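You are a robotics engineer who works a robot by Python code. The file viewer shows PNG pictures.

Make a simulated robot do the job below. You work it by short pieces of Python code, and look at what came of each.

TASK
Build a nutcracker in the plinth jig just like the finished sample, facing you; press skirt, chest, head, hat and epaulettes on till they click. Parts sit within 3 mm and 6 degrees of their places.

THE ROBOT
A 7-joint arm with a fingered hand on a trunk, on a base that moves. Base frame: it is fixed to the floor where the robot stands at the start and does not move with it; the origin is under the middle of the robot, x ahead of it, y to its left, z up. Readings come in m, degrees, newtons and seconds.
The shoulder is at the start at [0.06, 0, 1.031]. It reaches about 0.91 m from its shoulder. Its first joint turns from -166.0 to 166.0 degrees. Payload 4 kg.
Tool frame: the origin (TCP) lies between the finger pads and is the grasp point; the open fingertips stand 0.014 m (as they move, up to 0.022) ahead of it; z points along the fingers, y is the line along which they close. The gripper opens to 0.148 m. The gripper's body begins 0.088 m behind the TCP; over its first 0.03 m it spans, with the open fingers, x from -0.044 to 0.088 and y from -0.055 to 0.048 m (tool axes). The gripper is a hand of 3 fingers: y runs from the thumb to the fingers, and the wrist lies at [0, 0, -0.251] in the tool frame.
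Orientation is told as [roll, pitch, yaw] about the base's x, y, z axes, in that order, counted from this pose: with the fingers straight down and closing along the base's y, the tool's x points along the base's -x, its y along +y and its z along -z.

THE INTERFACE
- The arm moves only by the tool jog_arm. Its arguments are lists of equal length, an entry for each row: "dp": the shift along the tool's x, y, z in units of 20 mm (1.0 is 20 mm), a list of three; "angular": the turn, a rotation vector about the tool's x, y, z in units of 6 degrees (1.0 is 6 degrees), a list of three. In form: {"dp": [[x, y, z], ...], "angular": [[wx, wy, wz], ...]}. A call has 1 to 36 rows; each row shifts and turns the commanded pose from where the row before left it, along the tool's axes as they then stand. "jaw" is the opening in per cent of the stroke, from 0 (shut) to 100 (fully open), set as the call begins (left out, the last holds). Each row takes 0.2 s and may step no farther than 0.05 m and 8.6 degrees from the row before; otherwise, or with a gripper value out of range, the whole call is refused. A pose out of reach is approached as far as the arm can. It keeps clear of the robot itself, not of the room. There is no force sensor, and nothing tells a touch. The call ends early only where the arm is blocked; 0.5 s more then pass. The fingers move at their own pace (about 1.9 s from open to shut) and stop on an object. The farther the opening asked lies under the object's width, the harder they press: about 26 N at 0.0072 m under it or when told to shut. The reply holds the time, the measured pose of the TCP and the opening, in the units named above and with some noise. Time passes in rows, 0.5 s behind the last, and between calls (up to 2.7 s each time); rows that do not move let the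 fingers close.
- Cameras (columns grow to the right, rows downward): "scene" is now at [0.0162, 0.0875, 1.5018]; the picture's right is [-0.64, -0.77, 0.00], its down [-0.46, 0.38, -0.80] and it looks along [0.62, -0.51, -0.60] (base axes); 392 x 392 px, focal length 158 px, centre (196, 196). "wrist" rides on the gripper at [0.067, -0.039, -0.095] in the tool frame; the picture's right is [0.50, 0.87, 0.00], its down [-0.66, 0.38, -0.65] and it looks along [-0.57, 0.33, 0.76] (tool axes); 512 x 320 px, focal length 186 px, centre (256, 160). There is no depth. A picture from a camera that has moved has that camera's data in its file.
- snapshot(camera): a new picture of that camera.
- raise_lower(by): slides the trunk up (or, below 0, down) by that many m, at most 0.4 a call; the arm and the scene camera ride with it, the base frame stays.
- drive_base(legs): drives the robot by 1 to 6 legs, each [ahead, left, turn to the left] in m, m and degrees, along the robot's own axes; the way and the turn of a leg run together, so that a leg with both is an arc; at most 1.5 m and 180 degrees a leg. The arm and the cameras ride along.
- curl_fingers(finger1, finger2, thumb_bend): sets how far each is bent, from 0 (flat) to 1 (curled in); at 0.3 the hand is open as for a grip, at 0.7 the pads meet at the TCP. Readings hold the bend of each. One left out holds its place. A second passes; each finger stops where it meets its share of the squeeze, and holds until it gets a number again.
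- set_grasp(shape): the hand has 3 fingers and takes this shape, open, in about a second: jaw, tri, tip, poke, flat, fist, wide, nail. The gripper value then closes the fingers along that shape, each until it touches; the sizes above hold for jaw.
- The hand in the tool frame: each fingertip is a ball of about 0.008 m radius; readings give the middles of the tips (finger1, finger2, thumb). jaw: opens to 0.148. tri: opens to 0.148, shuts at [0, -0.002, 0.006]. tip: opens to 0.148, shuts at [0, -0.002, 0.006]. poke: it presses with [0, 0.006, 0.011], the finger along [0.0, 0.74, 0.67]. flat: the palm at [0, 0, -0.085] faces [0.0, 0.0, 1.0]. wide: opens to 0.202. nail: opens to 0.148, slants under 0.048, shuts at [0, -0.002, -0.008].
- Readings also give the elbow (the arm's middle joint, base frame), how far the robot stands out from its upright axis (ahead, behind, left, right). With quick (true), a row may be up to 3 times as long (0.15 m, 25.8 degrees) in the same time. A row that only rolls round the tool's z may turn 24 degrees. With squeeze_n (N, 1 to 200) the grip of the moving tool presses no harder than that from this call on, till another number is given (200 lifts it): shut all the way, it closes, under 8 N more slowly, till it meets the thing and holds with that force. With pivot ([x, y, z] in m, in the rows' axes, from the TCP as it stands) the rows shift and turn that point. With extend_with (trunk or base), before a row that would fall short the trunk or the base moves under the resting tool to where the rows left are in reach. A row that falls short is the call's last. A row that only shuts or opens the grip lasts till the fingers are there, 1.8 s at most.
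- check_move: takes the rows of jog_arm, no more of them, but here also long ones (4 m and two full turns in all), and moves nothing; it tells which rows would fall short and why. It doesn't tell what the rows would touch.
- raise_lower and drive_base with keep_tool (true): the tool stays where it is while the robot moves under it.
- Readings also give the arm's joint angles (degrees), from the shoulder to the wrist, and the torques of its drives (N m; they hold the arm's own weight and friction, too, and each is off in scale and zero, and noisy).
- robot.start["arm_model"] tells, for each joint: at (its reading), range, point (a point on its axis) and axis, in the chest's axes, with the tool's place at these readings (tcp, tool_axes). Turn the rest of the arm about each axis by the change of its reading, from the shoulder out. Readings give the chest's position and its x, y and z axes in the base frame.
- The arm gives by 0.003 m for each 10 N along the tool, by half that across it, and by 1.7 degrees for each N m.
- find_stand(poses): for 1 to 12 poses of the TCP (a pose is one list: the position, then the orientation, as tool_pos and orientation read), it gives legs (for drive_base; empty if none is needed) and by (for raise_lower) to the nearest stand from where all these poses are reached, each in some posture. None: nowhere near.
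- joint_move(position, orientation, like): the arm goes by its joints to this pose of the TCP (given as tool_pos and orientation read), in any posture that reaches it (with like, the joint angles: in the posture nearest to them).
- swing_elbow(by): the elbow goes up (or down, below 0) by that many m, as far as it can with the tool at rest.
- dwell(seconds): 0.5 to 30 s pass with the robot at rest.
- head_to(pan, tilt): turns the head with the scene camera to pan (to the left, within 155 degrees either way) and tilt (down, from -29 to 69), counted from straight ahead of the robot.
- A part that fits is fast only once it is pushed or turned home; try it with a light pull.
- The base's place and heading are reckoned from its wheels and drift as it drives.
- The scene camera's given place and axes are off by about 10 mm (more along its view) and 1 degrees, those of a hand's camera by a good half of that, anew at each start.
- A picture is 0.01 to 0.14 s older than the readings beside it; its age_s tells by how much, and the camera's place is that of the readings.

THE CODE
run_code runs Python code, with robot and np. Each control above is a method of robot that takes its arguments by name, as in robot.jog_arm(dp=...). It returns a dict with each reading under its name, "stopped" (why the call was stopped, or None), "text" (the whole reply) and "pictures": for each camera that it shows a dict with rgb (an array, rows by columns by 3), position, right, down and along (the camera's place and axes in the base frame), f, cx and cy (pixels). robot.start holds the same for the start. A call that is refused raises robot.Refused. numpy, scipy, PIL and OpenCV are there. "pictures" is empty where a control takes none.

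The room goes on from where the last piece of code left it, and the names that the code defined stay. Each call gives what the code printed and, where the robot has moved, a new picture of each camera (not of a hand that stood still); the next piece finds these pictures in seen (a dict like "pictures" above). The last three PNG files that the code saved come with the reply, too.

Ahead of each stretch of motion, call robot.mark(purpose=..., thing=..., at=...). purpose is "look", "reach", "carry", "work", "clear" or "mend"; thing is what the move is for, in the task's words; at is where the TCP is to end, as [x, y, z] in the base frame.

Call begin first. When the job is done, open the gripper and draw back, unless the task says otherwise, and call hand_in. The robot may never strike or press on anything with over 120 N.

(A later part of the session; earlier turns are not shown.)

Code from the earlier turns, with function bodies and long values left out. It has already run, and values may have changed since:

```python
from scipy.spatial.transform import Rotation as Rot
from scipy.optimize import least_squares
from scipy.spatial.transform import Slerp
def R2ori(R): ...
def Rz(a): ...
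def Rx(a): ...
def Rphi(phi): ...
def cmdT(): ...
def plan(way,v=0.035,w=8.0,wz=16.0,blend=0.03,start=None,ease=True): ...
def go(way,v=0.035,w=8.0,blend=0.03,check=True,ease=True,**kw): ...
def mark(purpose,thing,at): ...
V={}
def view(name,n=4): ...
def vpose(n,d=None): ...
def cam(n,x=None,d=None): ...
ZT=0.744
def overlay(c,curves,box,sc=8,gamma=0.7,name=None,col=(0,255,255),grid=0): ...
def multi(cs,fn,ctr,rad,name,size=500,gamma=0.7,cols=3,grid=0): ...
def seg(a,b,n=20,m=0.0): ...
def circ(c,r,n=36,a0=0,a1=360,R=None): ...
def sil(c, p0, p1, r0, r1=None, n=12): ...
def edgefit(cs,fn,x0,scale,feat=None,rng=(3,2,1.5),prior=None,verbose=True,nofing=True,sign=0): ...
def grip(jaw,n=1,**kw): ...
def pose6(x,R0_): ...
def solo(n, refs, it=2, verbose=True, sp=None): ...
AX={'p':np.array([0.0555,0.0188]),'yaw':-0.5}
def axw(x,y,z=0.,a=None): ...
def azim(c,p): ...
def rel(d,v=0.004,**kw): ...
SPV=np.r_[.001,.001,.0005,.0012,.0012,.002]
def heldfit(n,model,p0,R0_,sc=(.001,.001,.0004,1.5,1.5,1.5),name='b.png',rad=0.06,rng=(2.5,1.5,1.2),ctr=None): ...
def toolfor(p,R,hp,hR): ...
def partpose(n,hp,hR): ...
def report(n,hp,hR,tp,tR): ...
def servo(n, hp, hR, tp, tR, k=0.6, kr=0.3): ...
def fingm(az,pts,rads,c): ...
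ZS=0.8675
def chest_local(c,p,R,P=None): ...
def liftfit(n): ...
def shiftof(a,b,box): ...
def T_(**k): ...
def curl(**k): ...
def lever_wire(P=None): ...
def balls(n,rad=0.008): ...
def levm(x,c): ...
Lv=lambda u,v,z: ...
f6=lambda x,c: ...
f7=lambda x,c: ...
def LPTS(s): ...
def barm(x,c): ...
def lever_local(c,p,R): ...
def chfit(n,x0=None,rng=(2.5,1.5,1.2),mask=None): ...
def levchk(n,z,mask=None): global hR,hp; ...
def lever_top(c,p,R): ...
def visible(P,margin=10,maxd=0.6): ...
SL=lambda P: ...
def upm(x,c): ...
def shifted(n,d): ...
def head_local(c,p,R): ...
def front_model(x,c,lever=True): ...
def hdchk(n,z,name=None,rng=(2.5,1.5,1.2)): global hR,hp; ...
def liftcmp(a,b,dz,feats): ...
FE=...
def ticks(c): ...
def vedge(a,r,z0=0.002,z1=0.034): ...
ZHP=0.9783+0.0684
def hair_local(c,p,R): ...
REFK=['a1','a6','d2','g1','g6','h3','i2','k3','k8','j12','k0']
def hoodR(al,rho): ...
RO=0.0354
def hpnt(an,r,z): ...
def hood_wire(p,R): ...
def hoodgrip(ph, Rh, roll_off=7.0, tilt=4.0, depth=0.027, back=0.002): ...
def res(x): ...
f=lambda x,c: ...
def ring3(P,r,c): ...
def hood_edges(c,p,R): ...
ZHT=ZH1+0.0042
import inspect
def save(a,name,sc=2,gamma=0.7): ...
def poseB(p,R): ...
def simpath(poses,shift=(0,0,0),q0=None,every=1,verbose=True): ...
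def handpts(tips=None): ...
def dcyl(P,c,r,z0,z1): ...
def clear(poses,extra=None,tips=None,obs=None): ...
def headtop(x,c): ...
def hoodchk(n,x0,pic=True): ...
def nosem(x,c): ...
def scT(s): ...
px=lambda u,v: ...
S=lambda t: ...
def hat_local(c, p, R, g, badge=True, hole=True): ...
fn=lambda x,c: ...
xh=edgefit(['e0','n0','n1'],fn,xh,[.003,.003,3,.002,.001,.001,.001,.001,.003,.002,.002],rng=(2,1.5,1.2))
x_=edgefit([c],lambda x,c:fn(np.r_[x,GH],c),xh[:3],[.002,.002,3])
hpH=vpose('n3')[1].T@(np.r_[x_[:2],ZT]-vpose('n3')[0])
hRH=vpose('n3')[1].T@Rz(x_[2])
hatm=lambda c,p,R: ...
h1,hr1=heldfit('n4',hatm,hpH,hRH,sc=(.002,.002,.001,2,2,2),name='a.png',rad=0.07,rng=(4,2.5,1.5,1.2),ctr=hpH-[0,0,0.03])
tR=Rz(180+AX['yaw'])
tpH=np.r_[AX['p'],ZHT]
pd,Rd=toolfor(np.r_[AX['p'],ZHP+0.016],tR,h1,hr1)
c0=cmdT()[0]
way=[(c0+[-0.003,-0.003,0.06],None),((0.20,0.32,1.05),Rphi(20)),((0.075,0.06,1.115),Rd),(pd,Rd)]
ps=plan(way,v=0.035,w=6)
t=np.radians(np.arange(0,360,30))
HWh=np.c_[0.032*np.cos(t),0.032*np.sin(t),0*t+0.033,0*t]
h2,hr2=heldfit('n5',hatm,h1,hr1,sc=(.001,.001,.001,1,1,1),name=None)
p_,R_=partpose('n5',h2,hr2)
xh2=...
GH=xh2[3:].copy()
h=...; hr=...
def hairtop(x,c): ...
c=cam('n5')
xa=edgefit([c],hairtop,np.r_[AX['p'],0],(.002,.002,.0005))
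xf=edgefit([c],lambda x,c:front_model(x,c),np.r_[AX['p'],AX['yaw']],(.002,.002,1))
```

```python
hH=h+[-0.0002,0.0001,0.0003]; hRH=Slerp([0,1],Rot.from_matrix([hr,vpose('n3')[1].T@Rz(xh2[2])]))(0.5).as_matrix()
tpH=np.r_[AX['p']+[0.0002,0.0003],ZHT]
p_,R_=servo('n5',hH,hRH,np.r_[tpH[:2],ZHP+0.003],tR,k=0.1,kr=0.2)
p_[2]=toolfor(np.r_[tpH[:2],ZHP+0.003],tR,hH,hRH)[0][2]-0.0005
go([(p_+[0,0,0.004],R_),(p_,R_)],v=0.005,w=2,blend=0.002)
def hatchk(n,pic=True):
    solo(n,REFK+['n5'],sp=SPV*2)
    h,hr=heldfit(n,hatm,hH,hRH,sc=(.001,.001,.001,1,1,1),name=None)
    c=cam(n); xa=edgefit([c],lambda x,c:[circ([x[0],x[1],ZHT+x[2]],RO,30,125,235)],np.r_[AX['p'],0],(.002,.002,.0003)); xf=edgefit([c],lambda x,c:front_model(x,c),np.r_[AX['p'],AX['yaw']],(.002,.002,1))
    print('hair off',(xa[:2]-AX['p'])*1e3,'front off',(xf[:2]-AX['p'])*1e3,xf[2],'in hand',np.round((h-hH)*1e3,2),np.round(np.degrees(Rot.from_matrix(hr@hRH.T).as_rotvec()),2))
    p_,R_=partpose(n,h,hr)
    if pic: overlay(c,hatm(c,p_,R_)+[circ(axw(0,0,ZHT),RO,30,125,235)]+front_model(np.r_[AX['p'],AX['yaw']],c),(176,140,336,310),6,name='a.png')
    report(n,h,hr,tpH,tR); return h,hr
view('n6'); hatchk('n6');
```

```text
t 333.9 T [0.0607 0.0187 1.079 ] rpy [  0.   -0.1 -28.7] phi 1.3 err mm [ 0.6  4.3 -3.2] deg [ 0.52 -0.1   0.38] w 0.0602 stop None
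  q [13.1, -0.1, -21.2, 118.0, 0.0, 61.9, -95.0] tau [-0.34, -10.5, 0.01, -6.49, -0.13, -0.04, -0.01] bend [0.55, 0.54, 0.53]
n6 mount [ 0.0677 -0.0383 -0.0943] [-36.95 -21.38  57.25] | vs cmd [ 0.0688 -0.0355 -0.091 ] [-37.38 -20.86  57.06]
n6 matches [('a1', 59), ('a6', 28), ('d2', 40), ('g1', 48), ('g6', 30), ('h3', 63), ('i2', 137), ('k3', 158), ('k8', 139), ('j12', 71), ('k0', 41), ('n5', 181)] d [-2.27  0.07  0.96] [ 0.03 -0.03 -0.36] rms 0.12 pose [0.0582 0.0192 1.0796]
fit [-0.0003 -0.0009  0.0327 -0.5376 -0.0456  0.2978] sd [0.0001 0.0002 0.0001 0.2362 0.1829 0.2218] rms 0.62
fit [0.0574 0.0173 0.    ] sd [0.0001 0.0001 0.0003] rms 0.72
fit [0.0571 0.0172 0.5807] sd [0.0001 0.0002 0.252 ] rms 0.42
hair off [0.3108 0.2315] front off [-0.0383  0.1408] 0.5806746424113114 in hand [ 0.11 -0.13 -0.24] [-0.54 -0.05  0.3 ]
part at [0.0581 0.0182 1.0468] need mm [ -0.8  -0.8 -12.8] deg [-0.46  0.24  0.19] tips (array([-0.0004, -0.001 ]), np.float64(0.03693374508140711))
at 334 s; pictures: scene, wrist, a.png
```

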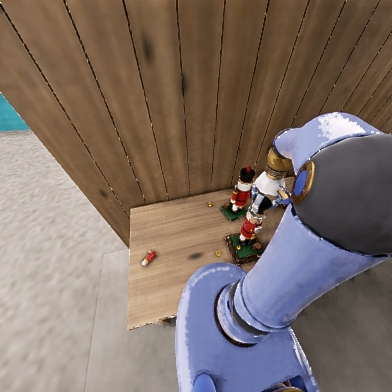

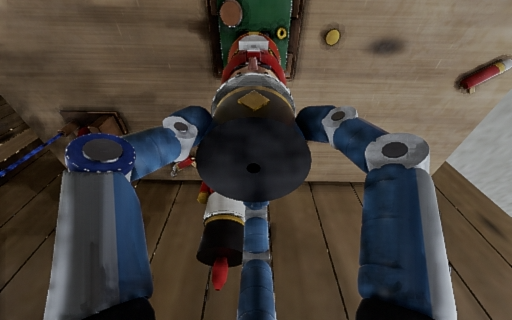

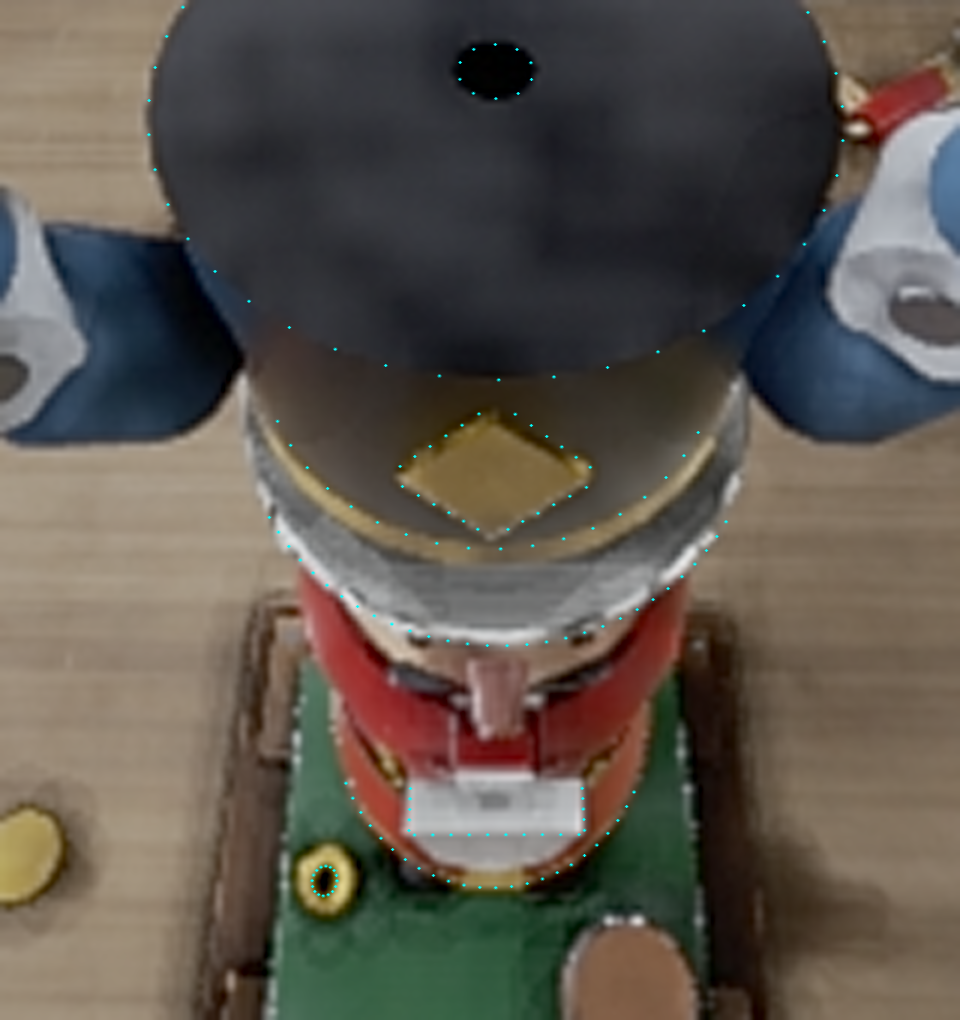

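```python
c0=cmdT()[0]
go([(c0+[-0.0008,-0.0008,-0.0005],None),(c0+[-0.0009,-0.0009,-0.008],None)],v=0.002,blend=0.0003)
view('n7'); hatchk('n7');
```

```text
t 335.4 T [0.0581 0.0186 1.0706] rpy [  0.   -0.2 -28.7] phi 1.3 err mm [-1.1  5.  -3.6] deg [ 0.48 -0.19  0.38] w 0.0602 stop None
  q [13.3, 0.2, -21.3, 119.1, 0.1, 60.5, -95.3] tau [-0.13, -10.58, -0.09, -6.44, -0.1, -0.01, -0.03] bend [0.55, 0.54, 0.53]
n7 mount [ 0.0669 -0.0383 -0.0957] [-36.91 -21.35  57.37] | vs cmd [ 0.0699 -0.0356 -0.0919] [-37.39 -20.92  57.15]
n7 matches [('a1', 52), ('a6', 27), ('d2', 38), ('g1', 52), ('g6', 26), ('h3', 58), ('i2', 139), ('k3', 153), ('k8', 137), ('j12', 68), ('k0', 43), ('n5', 174)] d [-1.38  0.06  1.28] [ 0.01  0.   -0.3 ] rms 0.12 pose [0.0569 0.0188 1.0722]
fit [-0.0003 -0.001   0.0327 -0.5602 -0.1508  0.2816] sd [0.0001 0.0002 0.0001 0.2375 0.1907 0.2146] rms 0.68
fit [ 0.059   0.0172 -0.0001] sd [0.0001 0.0001 0.0003] rms 0.78
fit [0.0571 0.0173 0.7014] sd [0.0001 0.0002 0.2546] rms 0.46
hair off [1.9166 0.143 ] front off [-0.0314  0.2003] 0.7014148495808674 in hand [ 0.09 -0.15 -0.3 ] [-0.56 -0.15  0.28]
part at [0.0568 0.0177 1.0395] need mm [ 0.5 -0.3 -5.5] deg [-0.38  0.37  0.17] tips (array([-0.0004, -0.001 ]), np.float64(0.03693374508140711))
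at 335 s; pictures: scene, wrist, a.png
```

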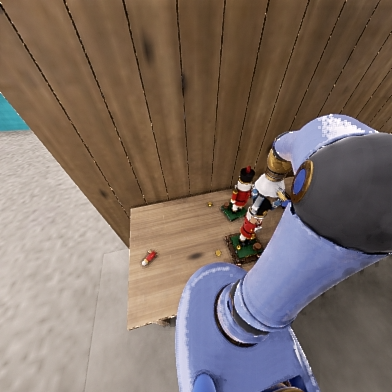

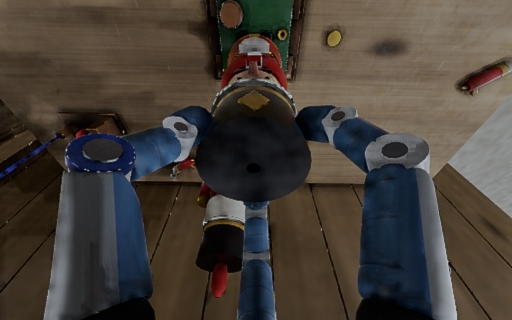

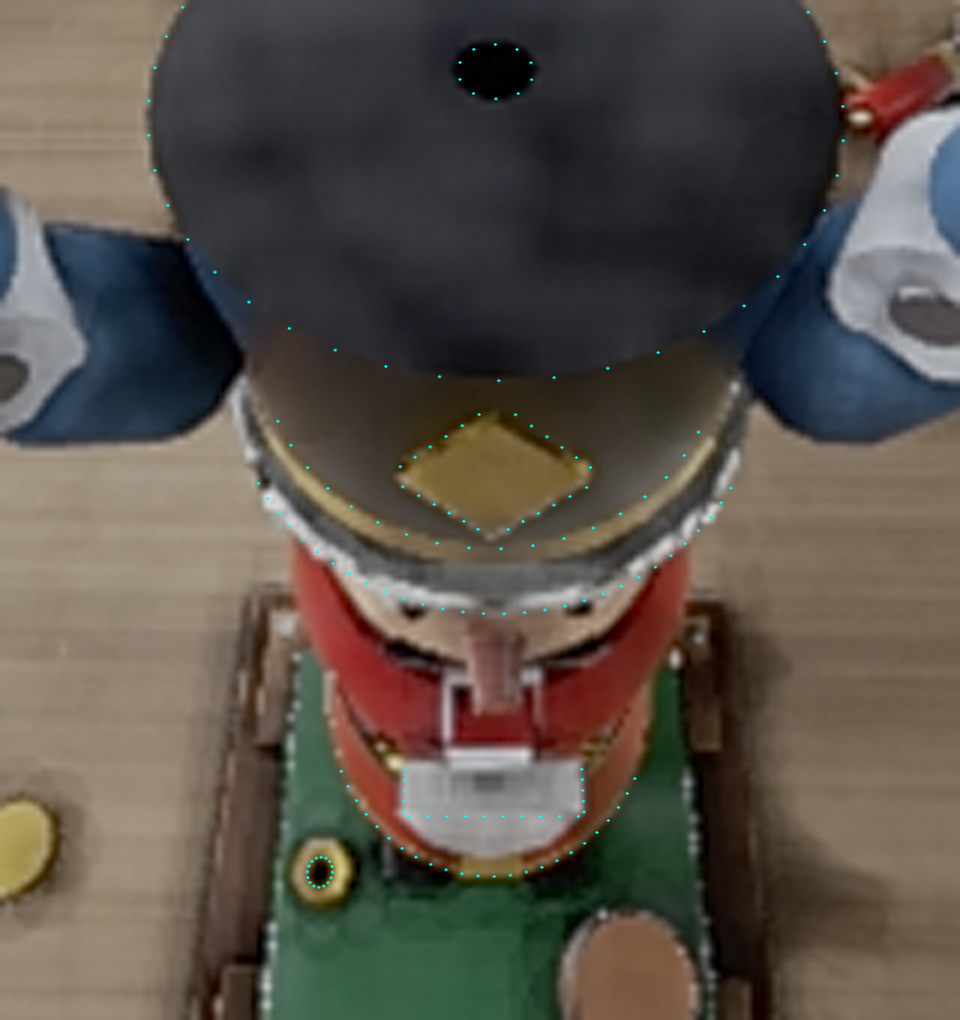

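```python
mark('work','hat',cmdT()[0]-[0,0,0.011])
rel([0.0002,-0.0002,-0.0095],v=0.002)
view('n8'); hatchk('n8');
```

```text
t 337.1 T [0.0591 0.0175 1.066 ] rpy [  0.   -0.3 -28.8] phi 1.2 err mm [-0.3  4.2  1.3] deg [ 0.43 -0.28  0.28] w 0.061 stop None
  q [13.3, 0.8, -21.4, 119.6, 0.4, 59.4, -95.6] tau [-0.29, -5.14, 0.07, -3.56, -0.06, -0.04, -0.02] bend [0.55, 0.55, 0.53]
n8 mount [ 0.0673 -0.0363 -0.0949] [-37.1  -21.35  57.28] | vs cmd [ 0.0695 -0.034  -0.0958] [-37.62 -21.04  57.13]
n8 matches [('a1', 52), ('a6', 27), ('d2', 38), ('g1', 53), ('g6', 26), ('h3', 59), ('i2', 134), ('k3', 158), ('k8', 140), ('j12', 68), ('k0', 42), ('n5', 171)] d [-1.9  -0.26  0.59] [-0.    0.06 -0.25] rms 0.12 pose [0.0577 0.0184 1.0665]
fit [-0.0003 -0.0011  0.032  -0.4669 -0.2651  0.3221] sd [0.0001 0.0002 0.0001 0.2351 0.1804 0.2292] rms 0.63
fit [0.059  0.0168 0.    ] sd [0.0001 0.0001 0.0003] rms 0.78
fit [0.0573 0.0173 0.6802] sd [0.0001 0.0002 0.2537] rms 0.51
hair off [ 1.9078 -0.2886] front off [0.1927 0.2202] 0.6801909697214347 in hand [ 0.12 -0.27 -1.  ] [-0.47 -0.27  0.32]
part at [0.0575 0.0173 1.0345] need mm [-0.2  0.1 -0.5] deg [-0.21  0.54  0.21] tips (array([-0.0004, -0.001 ]), np.float64(0.03693374508140711))
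at 337 s; pictures: scene, wrist, a.png
```

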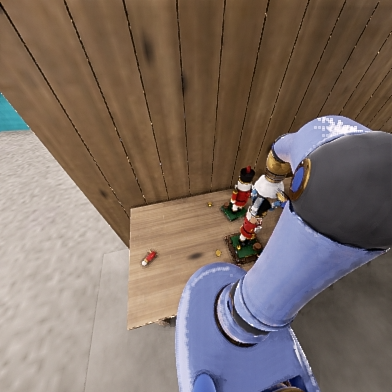

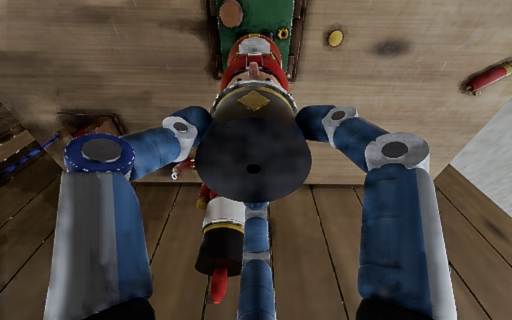

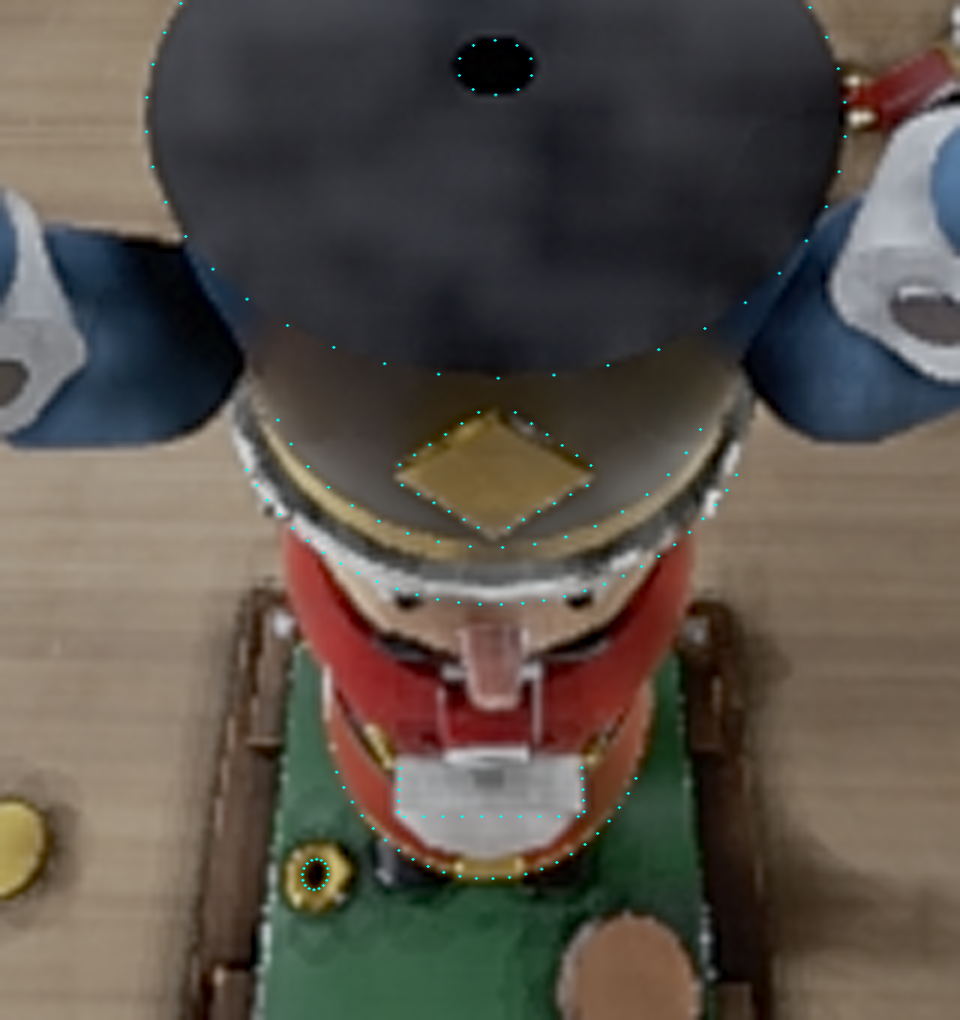

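```python
print(FE)
rel([0,0,0.0095],v=0.003)
view('n9'); hatchk('n9')
FE2={'hairrim':(axw(-0.033,0,ZHT),(12,3)),'nose':(axw(-0.035,0,1.0),(7,4)),'beard':(axw(-0.042,0,0.967),(18,6)),'hem':(axw(-0.04,0,ZS+0.002),(10,4)),'barrel':(axw(-0.055,-0.0378,0.808),(13,10)),'socket':(axw(-0.028,0.048,0.7865),(7,7))}
liftcmp('n8','n9',0.003,FE2)
```

```text
{'beard': (array([0.0127, 0.0175, 0.9669]), (22, 4)), 'teeth': (array([0.0179, 0.0176, 0.973 ]), (10, 4)), 'hem': (array([0.0173, 0.0176, 0.8675]), (10, 4)), 'socket': (array([0.0283, 0.0657, 0.7865]), (9, 9)), 'barrel': (array([ 0.0024, -0.0204,  0.808 ]), (18, 18)), 'screw': (array([ 0.1015, -0.0526,  0.7625]), (4, 4))}
t 338.4 T [0.0595 0.0176 1.0703] rpy [  0.1  -0.1 -28.7] phi 1.3 err mm [ 0.1  4.3 -3.9] deg [ 0.61 -0.15  0.38] w 0.061 stop None
  q [13.3, 0.6, -21.3, 119.0, 0.3, 60.3, -95.5] tau [-0.18, -12.05, -0.07, -8.79, -0.09, 0.04, -0.04] bend [0.55, 0.55, 0.53]
n9 mount [ 0.0664 -0.0379 -0.0945] [-36.95 -21.43  57.37] | vs cmd [ 0.0679 -0.0355 -0.0904] [-37.46 -20.86  57.2 ]
n9 matches [('a1', 52), ('a6', 29), ('d2', 39), ('g1', 52), ('g6', 27), ('h3', 59), ('i2', 134), ('k3', 157), ('k8', 137), ('j12', 68), ('k0', 41), ('n5', 172)] d [-1.41  0.47  0.51] [-0.01  0.02 -0.31] rms 0.12 pose [0.0586 0.0183 1.0705]
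fit [-0.0001 -0.0012  0.0328 -0.4769 -0.1107  0.1495] sd [0.0001 0.0002 0.0001 0.2365 0.1861 0.2245] rms 0.66
fit [0.0592 0.0174 0.0001] sd [0.0001 0.0001 0.0003] rms 0.94
fit [0.0578 0.0171 0.5588] sd [0.0001 0.0002 0.261 ] rms 0.49
hair off [2.0583 0.297 ] front off [ 0.7246 -0.0204] 0.5588474348928365 in hand [ 0.26 -0.41 -0.14] [-0.48 -0.11  0.15]
part at [0.0582 0.0172 1.0377] need mm [-0.9  0.2 -3.6] deg [-0.42  0.27  0.06] tips (array([-0.0004, -0.001 ]), np.float64(0.03693374508140711))
hairrim seen [-0.5   0.41] if stayed [-0.1  3.3] if rose [-0.07  1.79]
nose seen [0.19 0.09] if stayed [0.01 2.37] if rose [0.03 1.36]
beard seen [0.16 0.3 ] if stayed [0.1  1.71] if rose [0.11 1.07]
hem seen [0.42 0.17] if stayed [0.23 0.84] if rose [0.24 0.51]
barrel seen [ 0.37 -0.17] if stayed [0.04 0.42] if rose [0.24 0.28]
socket seen [ 0.25 -0.09] if stayed [0.56 0.54] if rose [0.36 0.27]
at 338 s; pictures: scene, wrist, a.png
```

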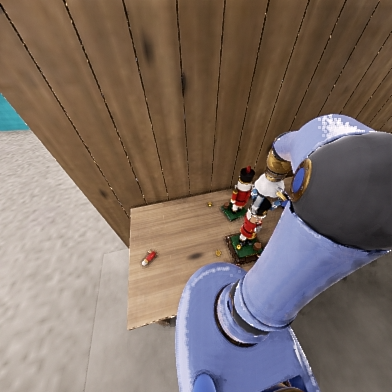

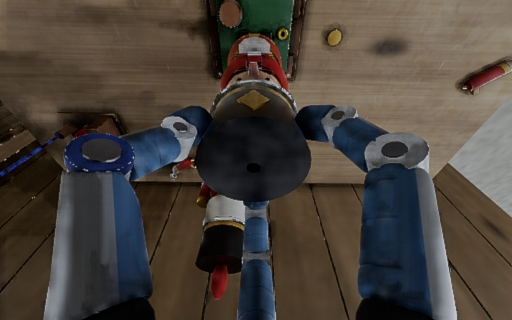

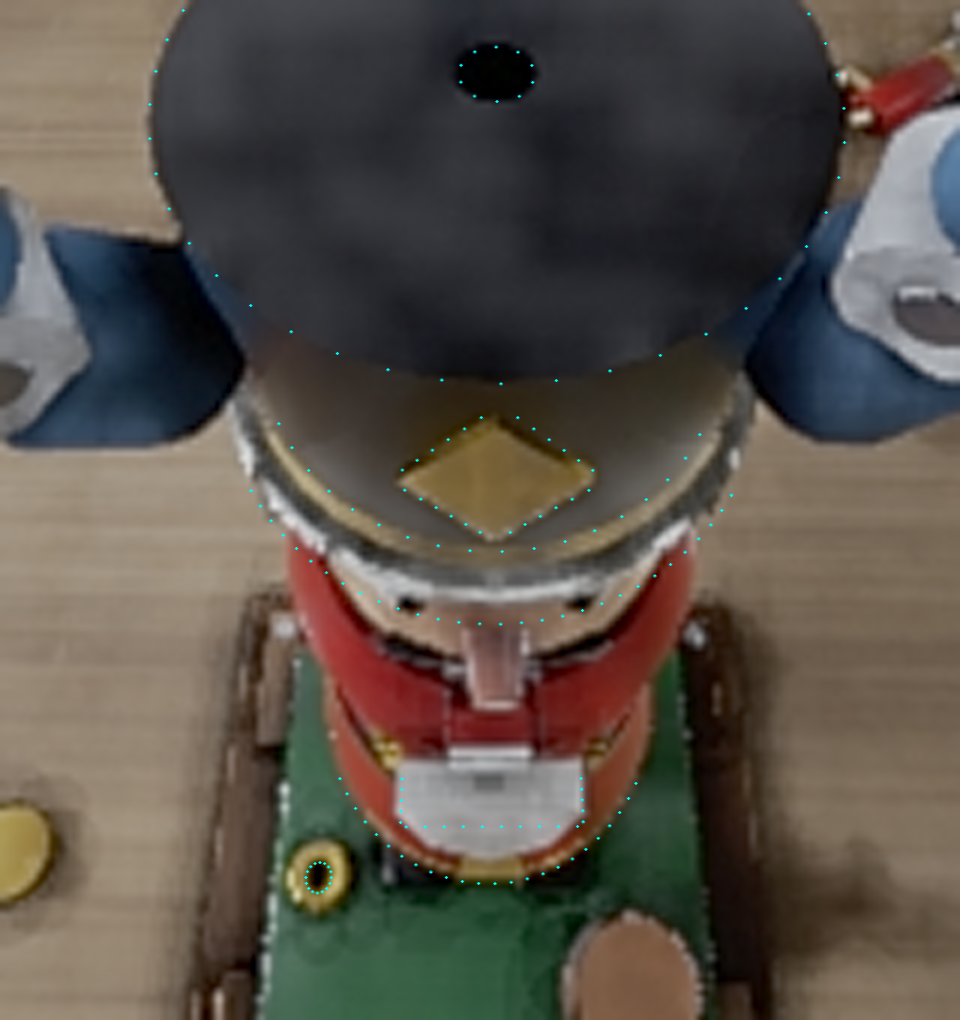

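```python
rel([-0.0004,0,-0.0052],v=0.002)
mark('clear','hat',cmdT()[0]+[0,0,0.05])
grip(70)
view('n10'); hatchk('n10');
```

```text
t 339.7 T [0.0598 0.0185 1.0658] rpy [ -0.1  -0.3 -28.7] phi 1.3 err mm [ 0.8  5.2 -3.2] deg [ 0.34 -0.23  0.38] w 0.0606 stop None
  q [13.3, 0.5, -21.3, 119.8, 0.3, 59.4, -95.5] tau [-0.11, -9.02, -0.04, -4.87, 0.01, 0.94, -0.03] bend [0.55, 0.55, 0.53]
t 341.2 T [0.0576 0.0196 1.0665] rpy [ -0.1  -0.2 -28.7] phi 1.3 err mm [-1.4  6.3 -2.5] deg [ 0.39 -0.14  0.38] w 0.1002 stop None
  q [13.3, 0.6, -21.3, 119.9, 0.3, 59.4, -95.4] tau [-0.14, -9.82, -0.1, -6.28, -0.07, 0.04, -0.04] bend [0.42, 0.42, 0.43]
  tips [[0.0512, 0.03, 0.0063], [-0.0517, 0.0306, 0.0059], [0.0005, -0.0603, 0.0066]]
n10 mount [ 0.0656 -0.0385 -0.0946] [-37.04 -21.24  57.37] | vs cmd [ 0.0695 -0.0348 -0.0919] [-37.43 -20.86  57.12]
n10 matches [('a1', 55), ('a6', 33), ('d2', 43), ('g1', 54), ('g6', 14), ('h3', 51), ('i2', 118), ('k3', 129), ('k8', 120), ('j12', 68), ('k0', 38), ('n5', 144)] d [-1.56  0.18 -0.11] [ 0.01  0.   -0.33] rms 0.14 pose [0.0567 0.0196 1.0661]
fit [ 0.0006 -0.0026  0.0303  0.4435  1.1593  1.8473] sd [0.0001 0.0002 0.0002 0.2235 0.1878 0.2764] rms 0.89
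fit [0.0584 0.0167 0.    ] sd [0.0001 0.0001 0.0003] rms 0.94
fit [0.0572 0.0172 0.5101] sd [0.0001 0.0002 0.2666] rms 0.5
hair off [ 1.2804 -0.4339] front off [0.0852 0.0993] 0.5101321629080879 in hand [ 0.97 -1.76 -2.63] [0.44 1.16 1.85]
part at [0.055  0.0176 1.0358] need mm [ 2.3 -0.2 -1.7] deg [-0.13 -1.28  1.74] tips (array([-0.0004, -0.0004]), np.float64(0.05991184693069664))
at 341 s; pictures: scene, wrist, a.png
```

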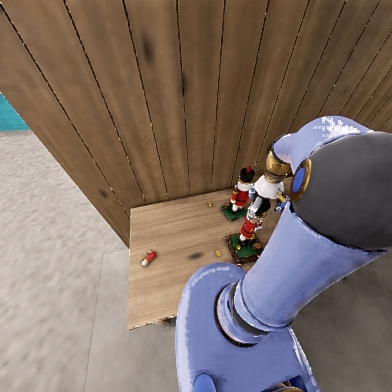

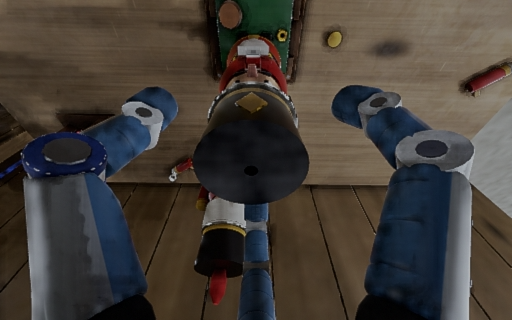

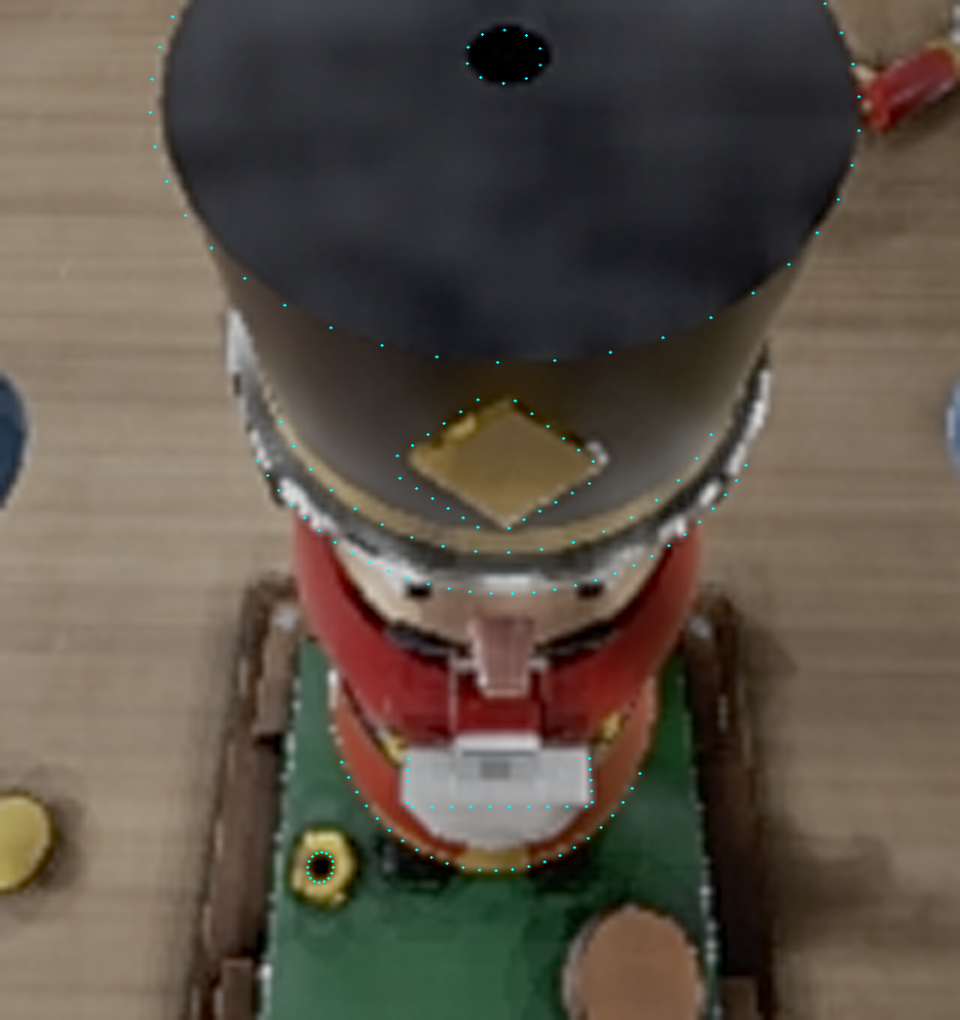

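```python
c=cam('n10'); xk=edgefit([c],lambda x,c:hat_local(c,x[:3],Rz(x[3]),GH)[::1],np.r_[AX['p'],ZHT,180.7],[.001,.001,.0007,2],rng=(3,2,1.2)); HAT=xk.copy()
A1c=np.array([0.105,0.507,ZT+0.012]); print(visible(A1c)[:12])
vs=[n for z,n in visible(A1c)][:9]
multi(vs,None,A1c,0.06,'a.png',size=450,gamma=0.6)
Hm=axw(0,-0.035,0.9573); L_=[(z,n) for z,n in visible(Hm) if cam(n)['position'][1]<-0.03 and n[0] in 'ijklmn']; print(L_)
if L_: multi([n for z,n in L_][:6],None,Hm,0.04,'b.png',size=450,gamma=0.6)
```

```text
fit [  0.0572   0.017    1.0348 180.4767] sd [0.0001 0.0001 0.0001 0.222 ] rms 0.65
[(0.225, 'd0'), (0.247, 'f1'), (0.25, 'e0'), (0.254, 'n0'), (0.284, 'f0'), (0.345, 'd5'), (0.358, 'h6'), (0.36, 'a11'), (0.361, 'a12'), (0.363, 'a10'), (0.367, 'a9'), (0.376, 'k4')]
[(0.124, 'm7'), (0.128, 'm5'), (0.129, 'm4'), (0.193, 'l3'), (0.193, 'l4')]
at 341 s; pictures: a.png, b.png
```

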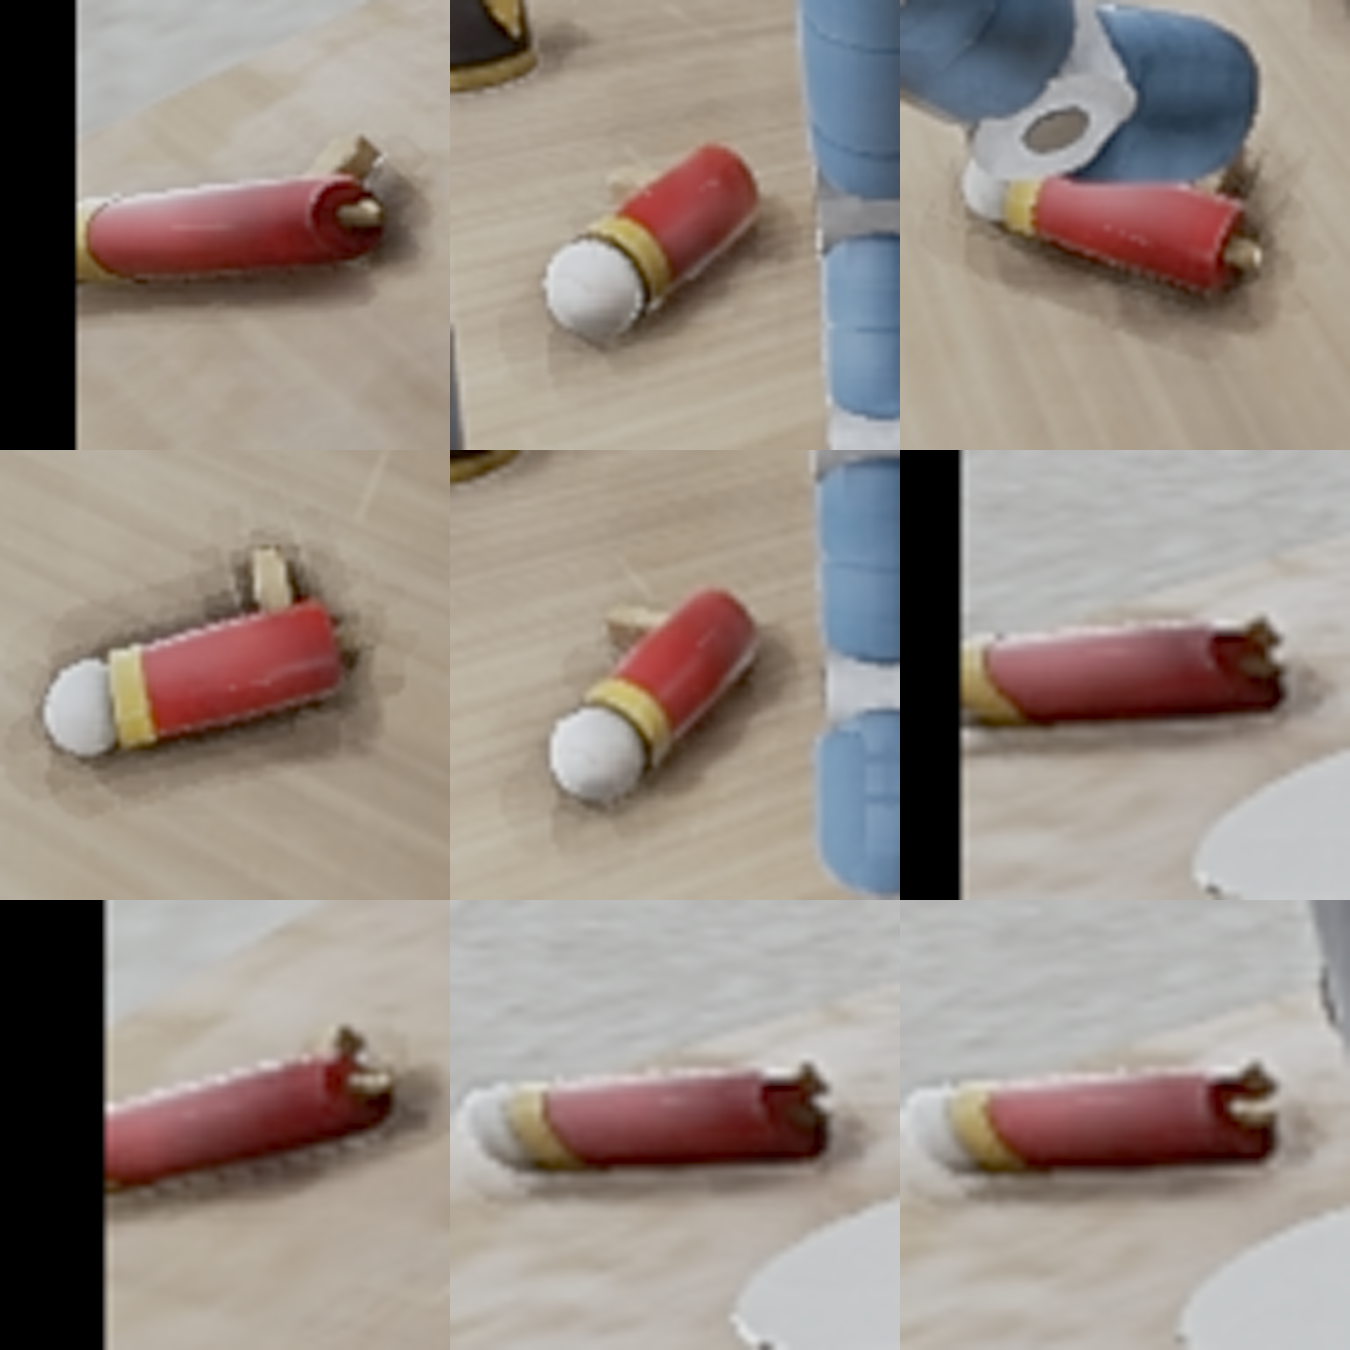

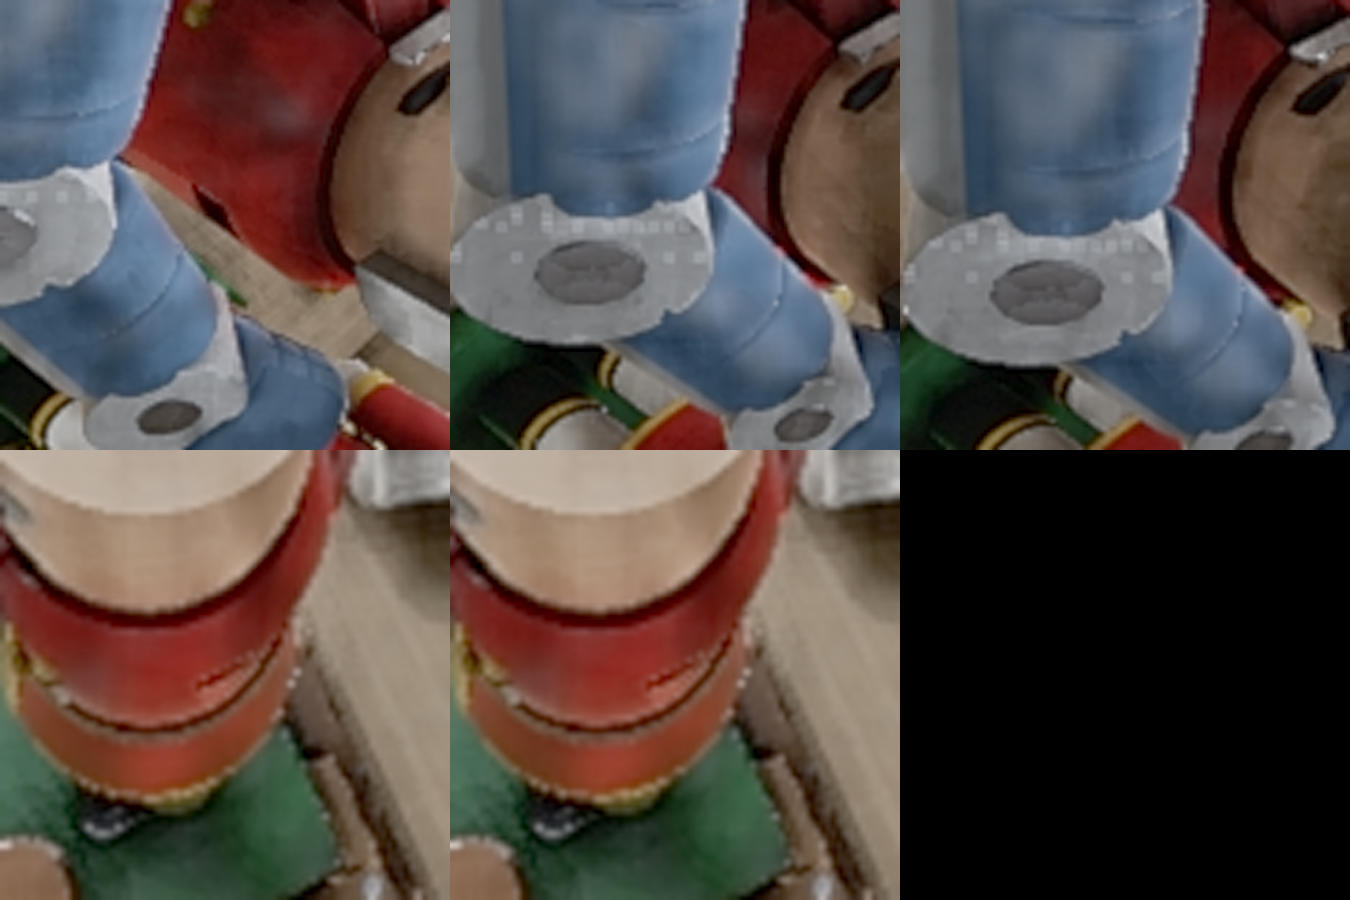

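```python
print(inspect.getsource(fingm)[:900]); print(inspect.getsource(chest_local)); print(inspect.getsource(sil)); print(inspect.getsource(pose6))
def sph(cl,ctr,r,n=24):
    d=np.asarray(ctr)-cl['position']; D=np.linalg.norm(d); d=d/D; u=np.cross(d,[0.3,0.2,0.9]); u/=np.linalg.norm(u); w=np.cross(d,u)
    t=np.radians(np.arange(n)*360/n); return np.asarray(ctr)-d*r*r/D+r*np.sqrt(1-r*r/D/D)*(np.cos(t)[:,None]*u+np.sin(t)[:,None]*w)
def boxvis(cl,lo,hi,skip=None,n=6,tr=0.15):
    # edges of a box that lie on a face seen from cl
    P=cl['position']; out=[]; B=[np.array(lo,float),np.array(hi,float)]
    vis=lambda k,s:(P[k]>B[1][k]) if s else (P[k]<B[0][k])
    for k in range(3):
        i,j=[m for m in range(3) if m!=k]
        for si in(0,1):
            for sj in(0,1):
                if skip in((i,si),(j,sj)): continue
                a=np.zeros(3); a[i]=B[si][i]; a[j]=B[sj][j]; b=a.copy(); a[k]=B[0][k]; b[k]=B[1][k]
                out.append((seg(a,b,n,tr),vis(i,si) or vis(j,sj)))
    return out
# arm frame: origin on the axis at the side peg, z toward the top, x along the side peg
GA=dict(r=0.012,zt=0.015,zc1=-0.040,zc0=-0.047,rc=0.0128,zb=-0.058,rb=0.0113,pw=0.0037,pl=0.029,tr=0.0028,tl=0.017+0.009)
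def arm_local(c,p,R,g,mask=None):
    cl={'position':R.T@(c['position']-p)}; a=azim(cl,[0,0]); P=cl['position']
    out=sil(cl,[0,0,g['zc1']+0.002],[0,0,g['zt']-0.003],g['r'],n=14)
    out+=[circ([0,0,g['zt']],g['r'],14,a-70,a+70),circ([0,0,g['zc1']],g['rc'],12,a-65,a+65),circ([0,0,g['zc0']],g['rc'],12,a-65,a+65)]
    out+=[sph(cl,[0,0,g['zb']],g['rb'],30)]
    out+=[e for e,v_ in boxvis(cl,[g['r'],-g['pw'],-g['pw']],[g['pl'],g['pw'],g['pw']],skip=(0,0))]
    out+=sil(cl,[0,0,g['zt']+0.001],[0,0,g['tl']-0.002],g['tr'],n=5)+[circ([0,0,g['tl']],g['tr']*0.7,8,0,315)]
    return [q@R.T+p for q in out]
def armR(az,roll=0,pitch=0):
    z=np.array([np.cos(np.radians(az)),np.sin(np.radians(az)),0]); y=np.array([0,0,1.]); x=np.cross(y,z)
    return np.c_[x,y,z]@Rx(pitch)@Rz(roll)
RA1=armR(-51); pA1=np.array([0.0803,0.5374,ZT+0.0125])+0.058*RA1[:,2]
multi(['d0','f1','e0','n0','f0','d5'],lambda c:arm_local(c,pA1,RA1,GA),A1c,0.055,'a.png',size=500,gamma=0.6)
```

```text
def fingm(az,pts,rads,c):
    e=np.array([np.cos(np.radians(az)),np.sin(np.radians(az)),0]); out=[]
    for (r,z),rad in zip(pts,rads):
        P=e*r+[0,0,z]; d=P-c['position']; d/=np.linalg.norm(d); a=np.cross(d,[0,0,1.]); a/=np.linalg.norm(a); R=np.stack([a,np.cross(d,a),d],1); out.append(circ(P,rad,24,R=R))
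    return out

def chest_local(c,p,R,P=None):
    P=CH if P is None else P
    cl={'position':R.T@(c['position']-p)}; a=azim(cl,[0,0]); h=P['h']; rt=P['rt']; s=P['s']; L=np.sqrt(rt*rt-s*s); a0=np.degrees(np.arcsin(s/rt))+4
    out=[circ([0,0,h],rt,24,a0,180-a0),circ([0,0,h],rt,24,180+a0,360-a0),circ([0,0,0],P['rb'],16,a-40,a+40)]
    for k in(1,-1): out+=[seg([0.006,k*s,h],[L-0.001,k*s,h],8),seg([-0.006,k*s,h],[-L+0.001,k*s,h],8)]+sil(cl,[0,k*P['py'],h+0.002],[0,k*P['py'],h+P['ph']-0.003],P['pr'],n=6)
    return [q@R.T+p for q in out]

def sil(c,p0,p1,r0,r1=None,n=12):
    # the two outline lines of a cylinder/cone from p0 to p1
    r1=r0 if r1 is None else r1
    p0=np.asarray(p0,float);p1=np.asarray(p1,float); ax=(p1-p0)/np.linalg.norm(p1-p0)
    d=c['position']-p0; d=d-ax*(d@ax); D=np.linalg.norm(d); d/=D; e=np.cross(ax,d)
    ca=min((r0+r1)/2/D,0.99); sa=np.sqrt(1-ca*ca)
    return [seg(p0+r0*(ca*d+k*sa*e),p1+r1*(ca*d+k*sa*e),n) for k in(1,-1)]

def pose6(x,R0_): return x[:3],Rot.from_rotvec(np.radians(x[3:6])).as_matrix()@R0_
at 341 s; pictures: a.png
```

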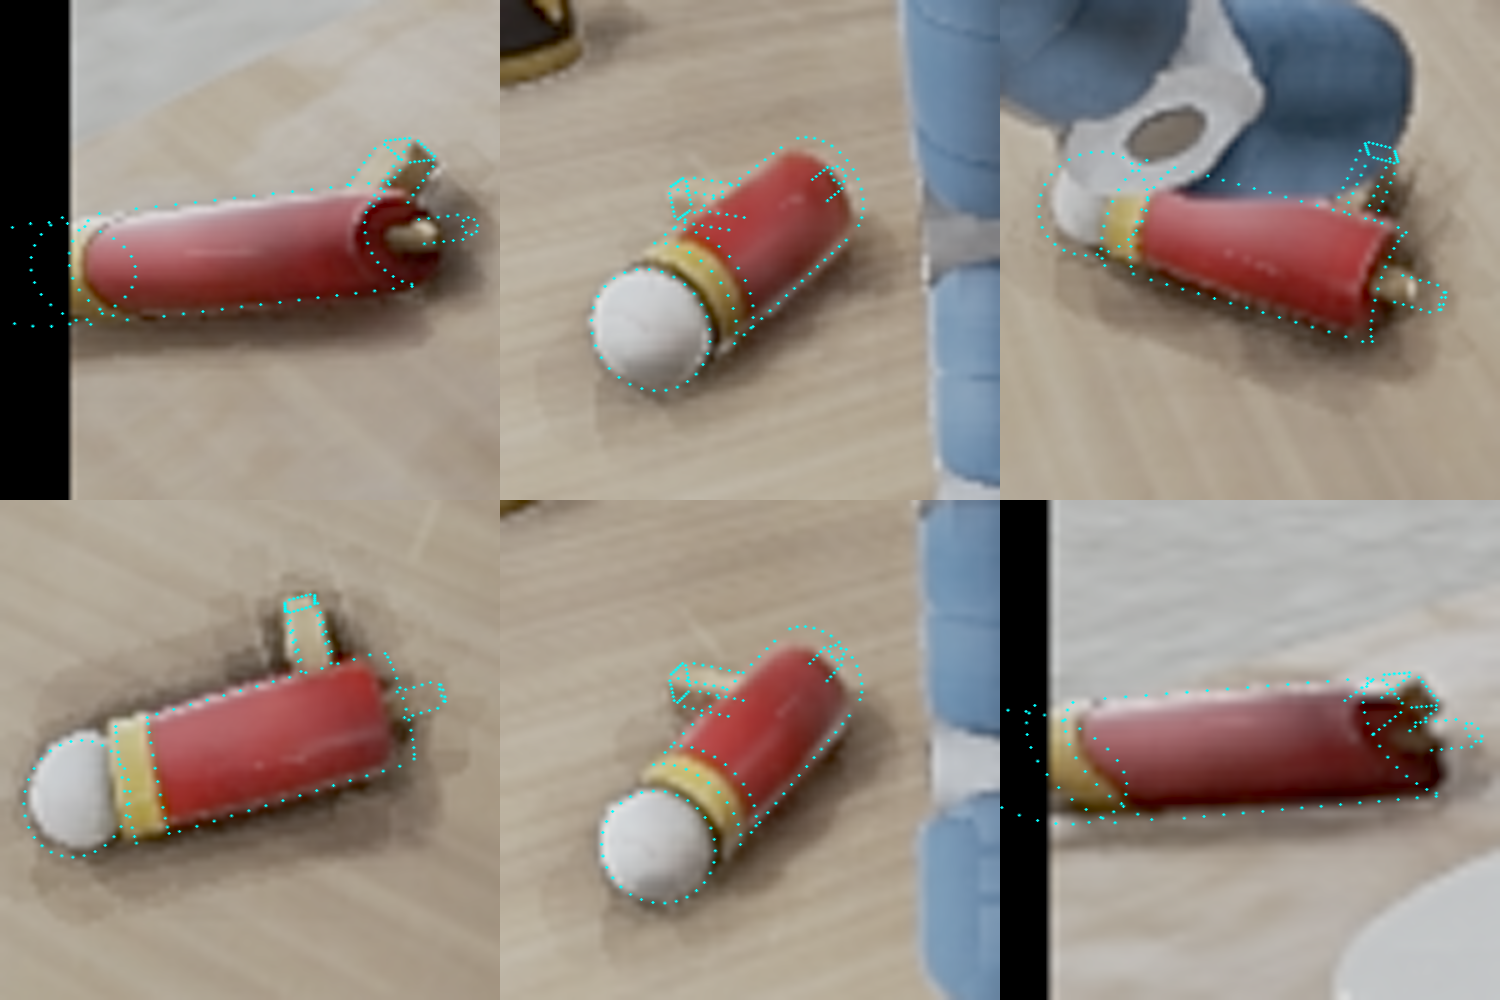

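```python
GA.update(r=0.0115,zt=0.011,tl=0.018,zc1=-0.041,zc0=-0.049,rb=0.011,rc=0.0125)
KA=list(GA.keys())
def armfn(x,c): return arm_local(c,x[:3],armR(x[3],x[4],x[5]),dict(zip(KA,x[6:])))
x0=np.r_[pA1,-51,0,0,[GA[k] for k in KA]]
xa1=edgefit(['d0','f1','n0','f0'],armfn,x0,np.r_[.002,.002,.001,2,8,1,.001,.002,.002,.002,.001,.002,.001,.0005,.002,.0004,.002],rng=(2,1.5,1.2))
print(dict(zip(KA,np.round(xa1[6:]*1e3,1))))
pk=xa1[:3]+0.02*armR(*xa1[3:6])[:,0]
multi(['d0','f1','n0','f0','d5','a11'],None,pk,0.022,'b.png',size=450,gamma=0.6)
multi(['d0','f1','e0','n0','f0','d5'],lambda c:armfn(xa1,c),A1c,0.055,'a.png',size=500,gamma=0.6)
```

```text
fit [  0.1167   0.4937   0.7524 -51.87     2.468    1.343    0.0118   0.0117  -0.0398  -0.0484   0.0119  -0.0553   0.0112   0.0042   0.0279   0.0029
   0.0191] sd [0.0001 0.0001 0.0001 0.1501 0.4755 0.163  0.0001 0.0002 0.0002 0.0002 0.0001 0.0002 0.0001 0.0001 0.0003 0.0002 0.0004] rms 0.59
{'r': np.float64(11.8), 'zt': np.float64(11.7), 'zc1': np.float64(-39.8), 'zc0': np.float64(-48.4), 'rc': np.float64(11.9), 'zb': np.float64(-55.3), 'rb': np.float64(11.2), 'pw': np.float64(4.2), 'pl': np.float64(27.9), 'tr': np.float64(2.9), 'tl': np.float64(19.1)}
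at 341 s; pictures: b.png, a.png
```

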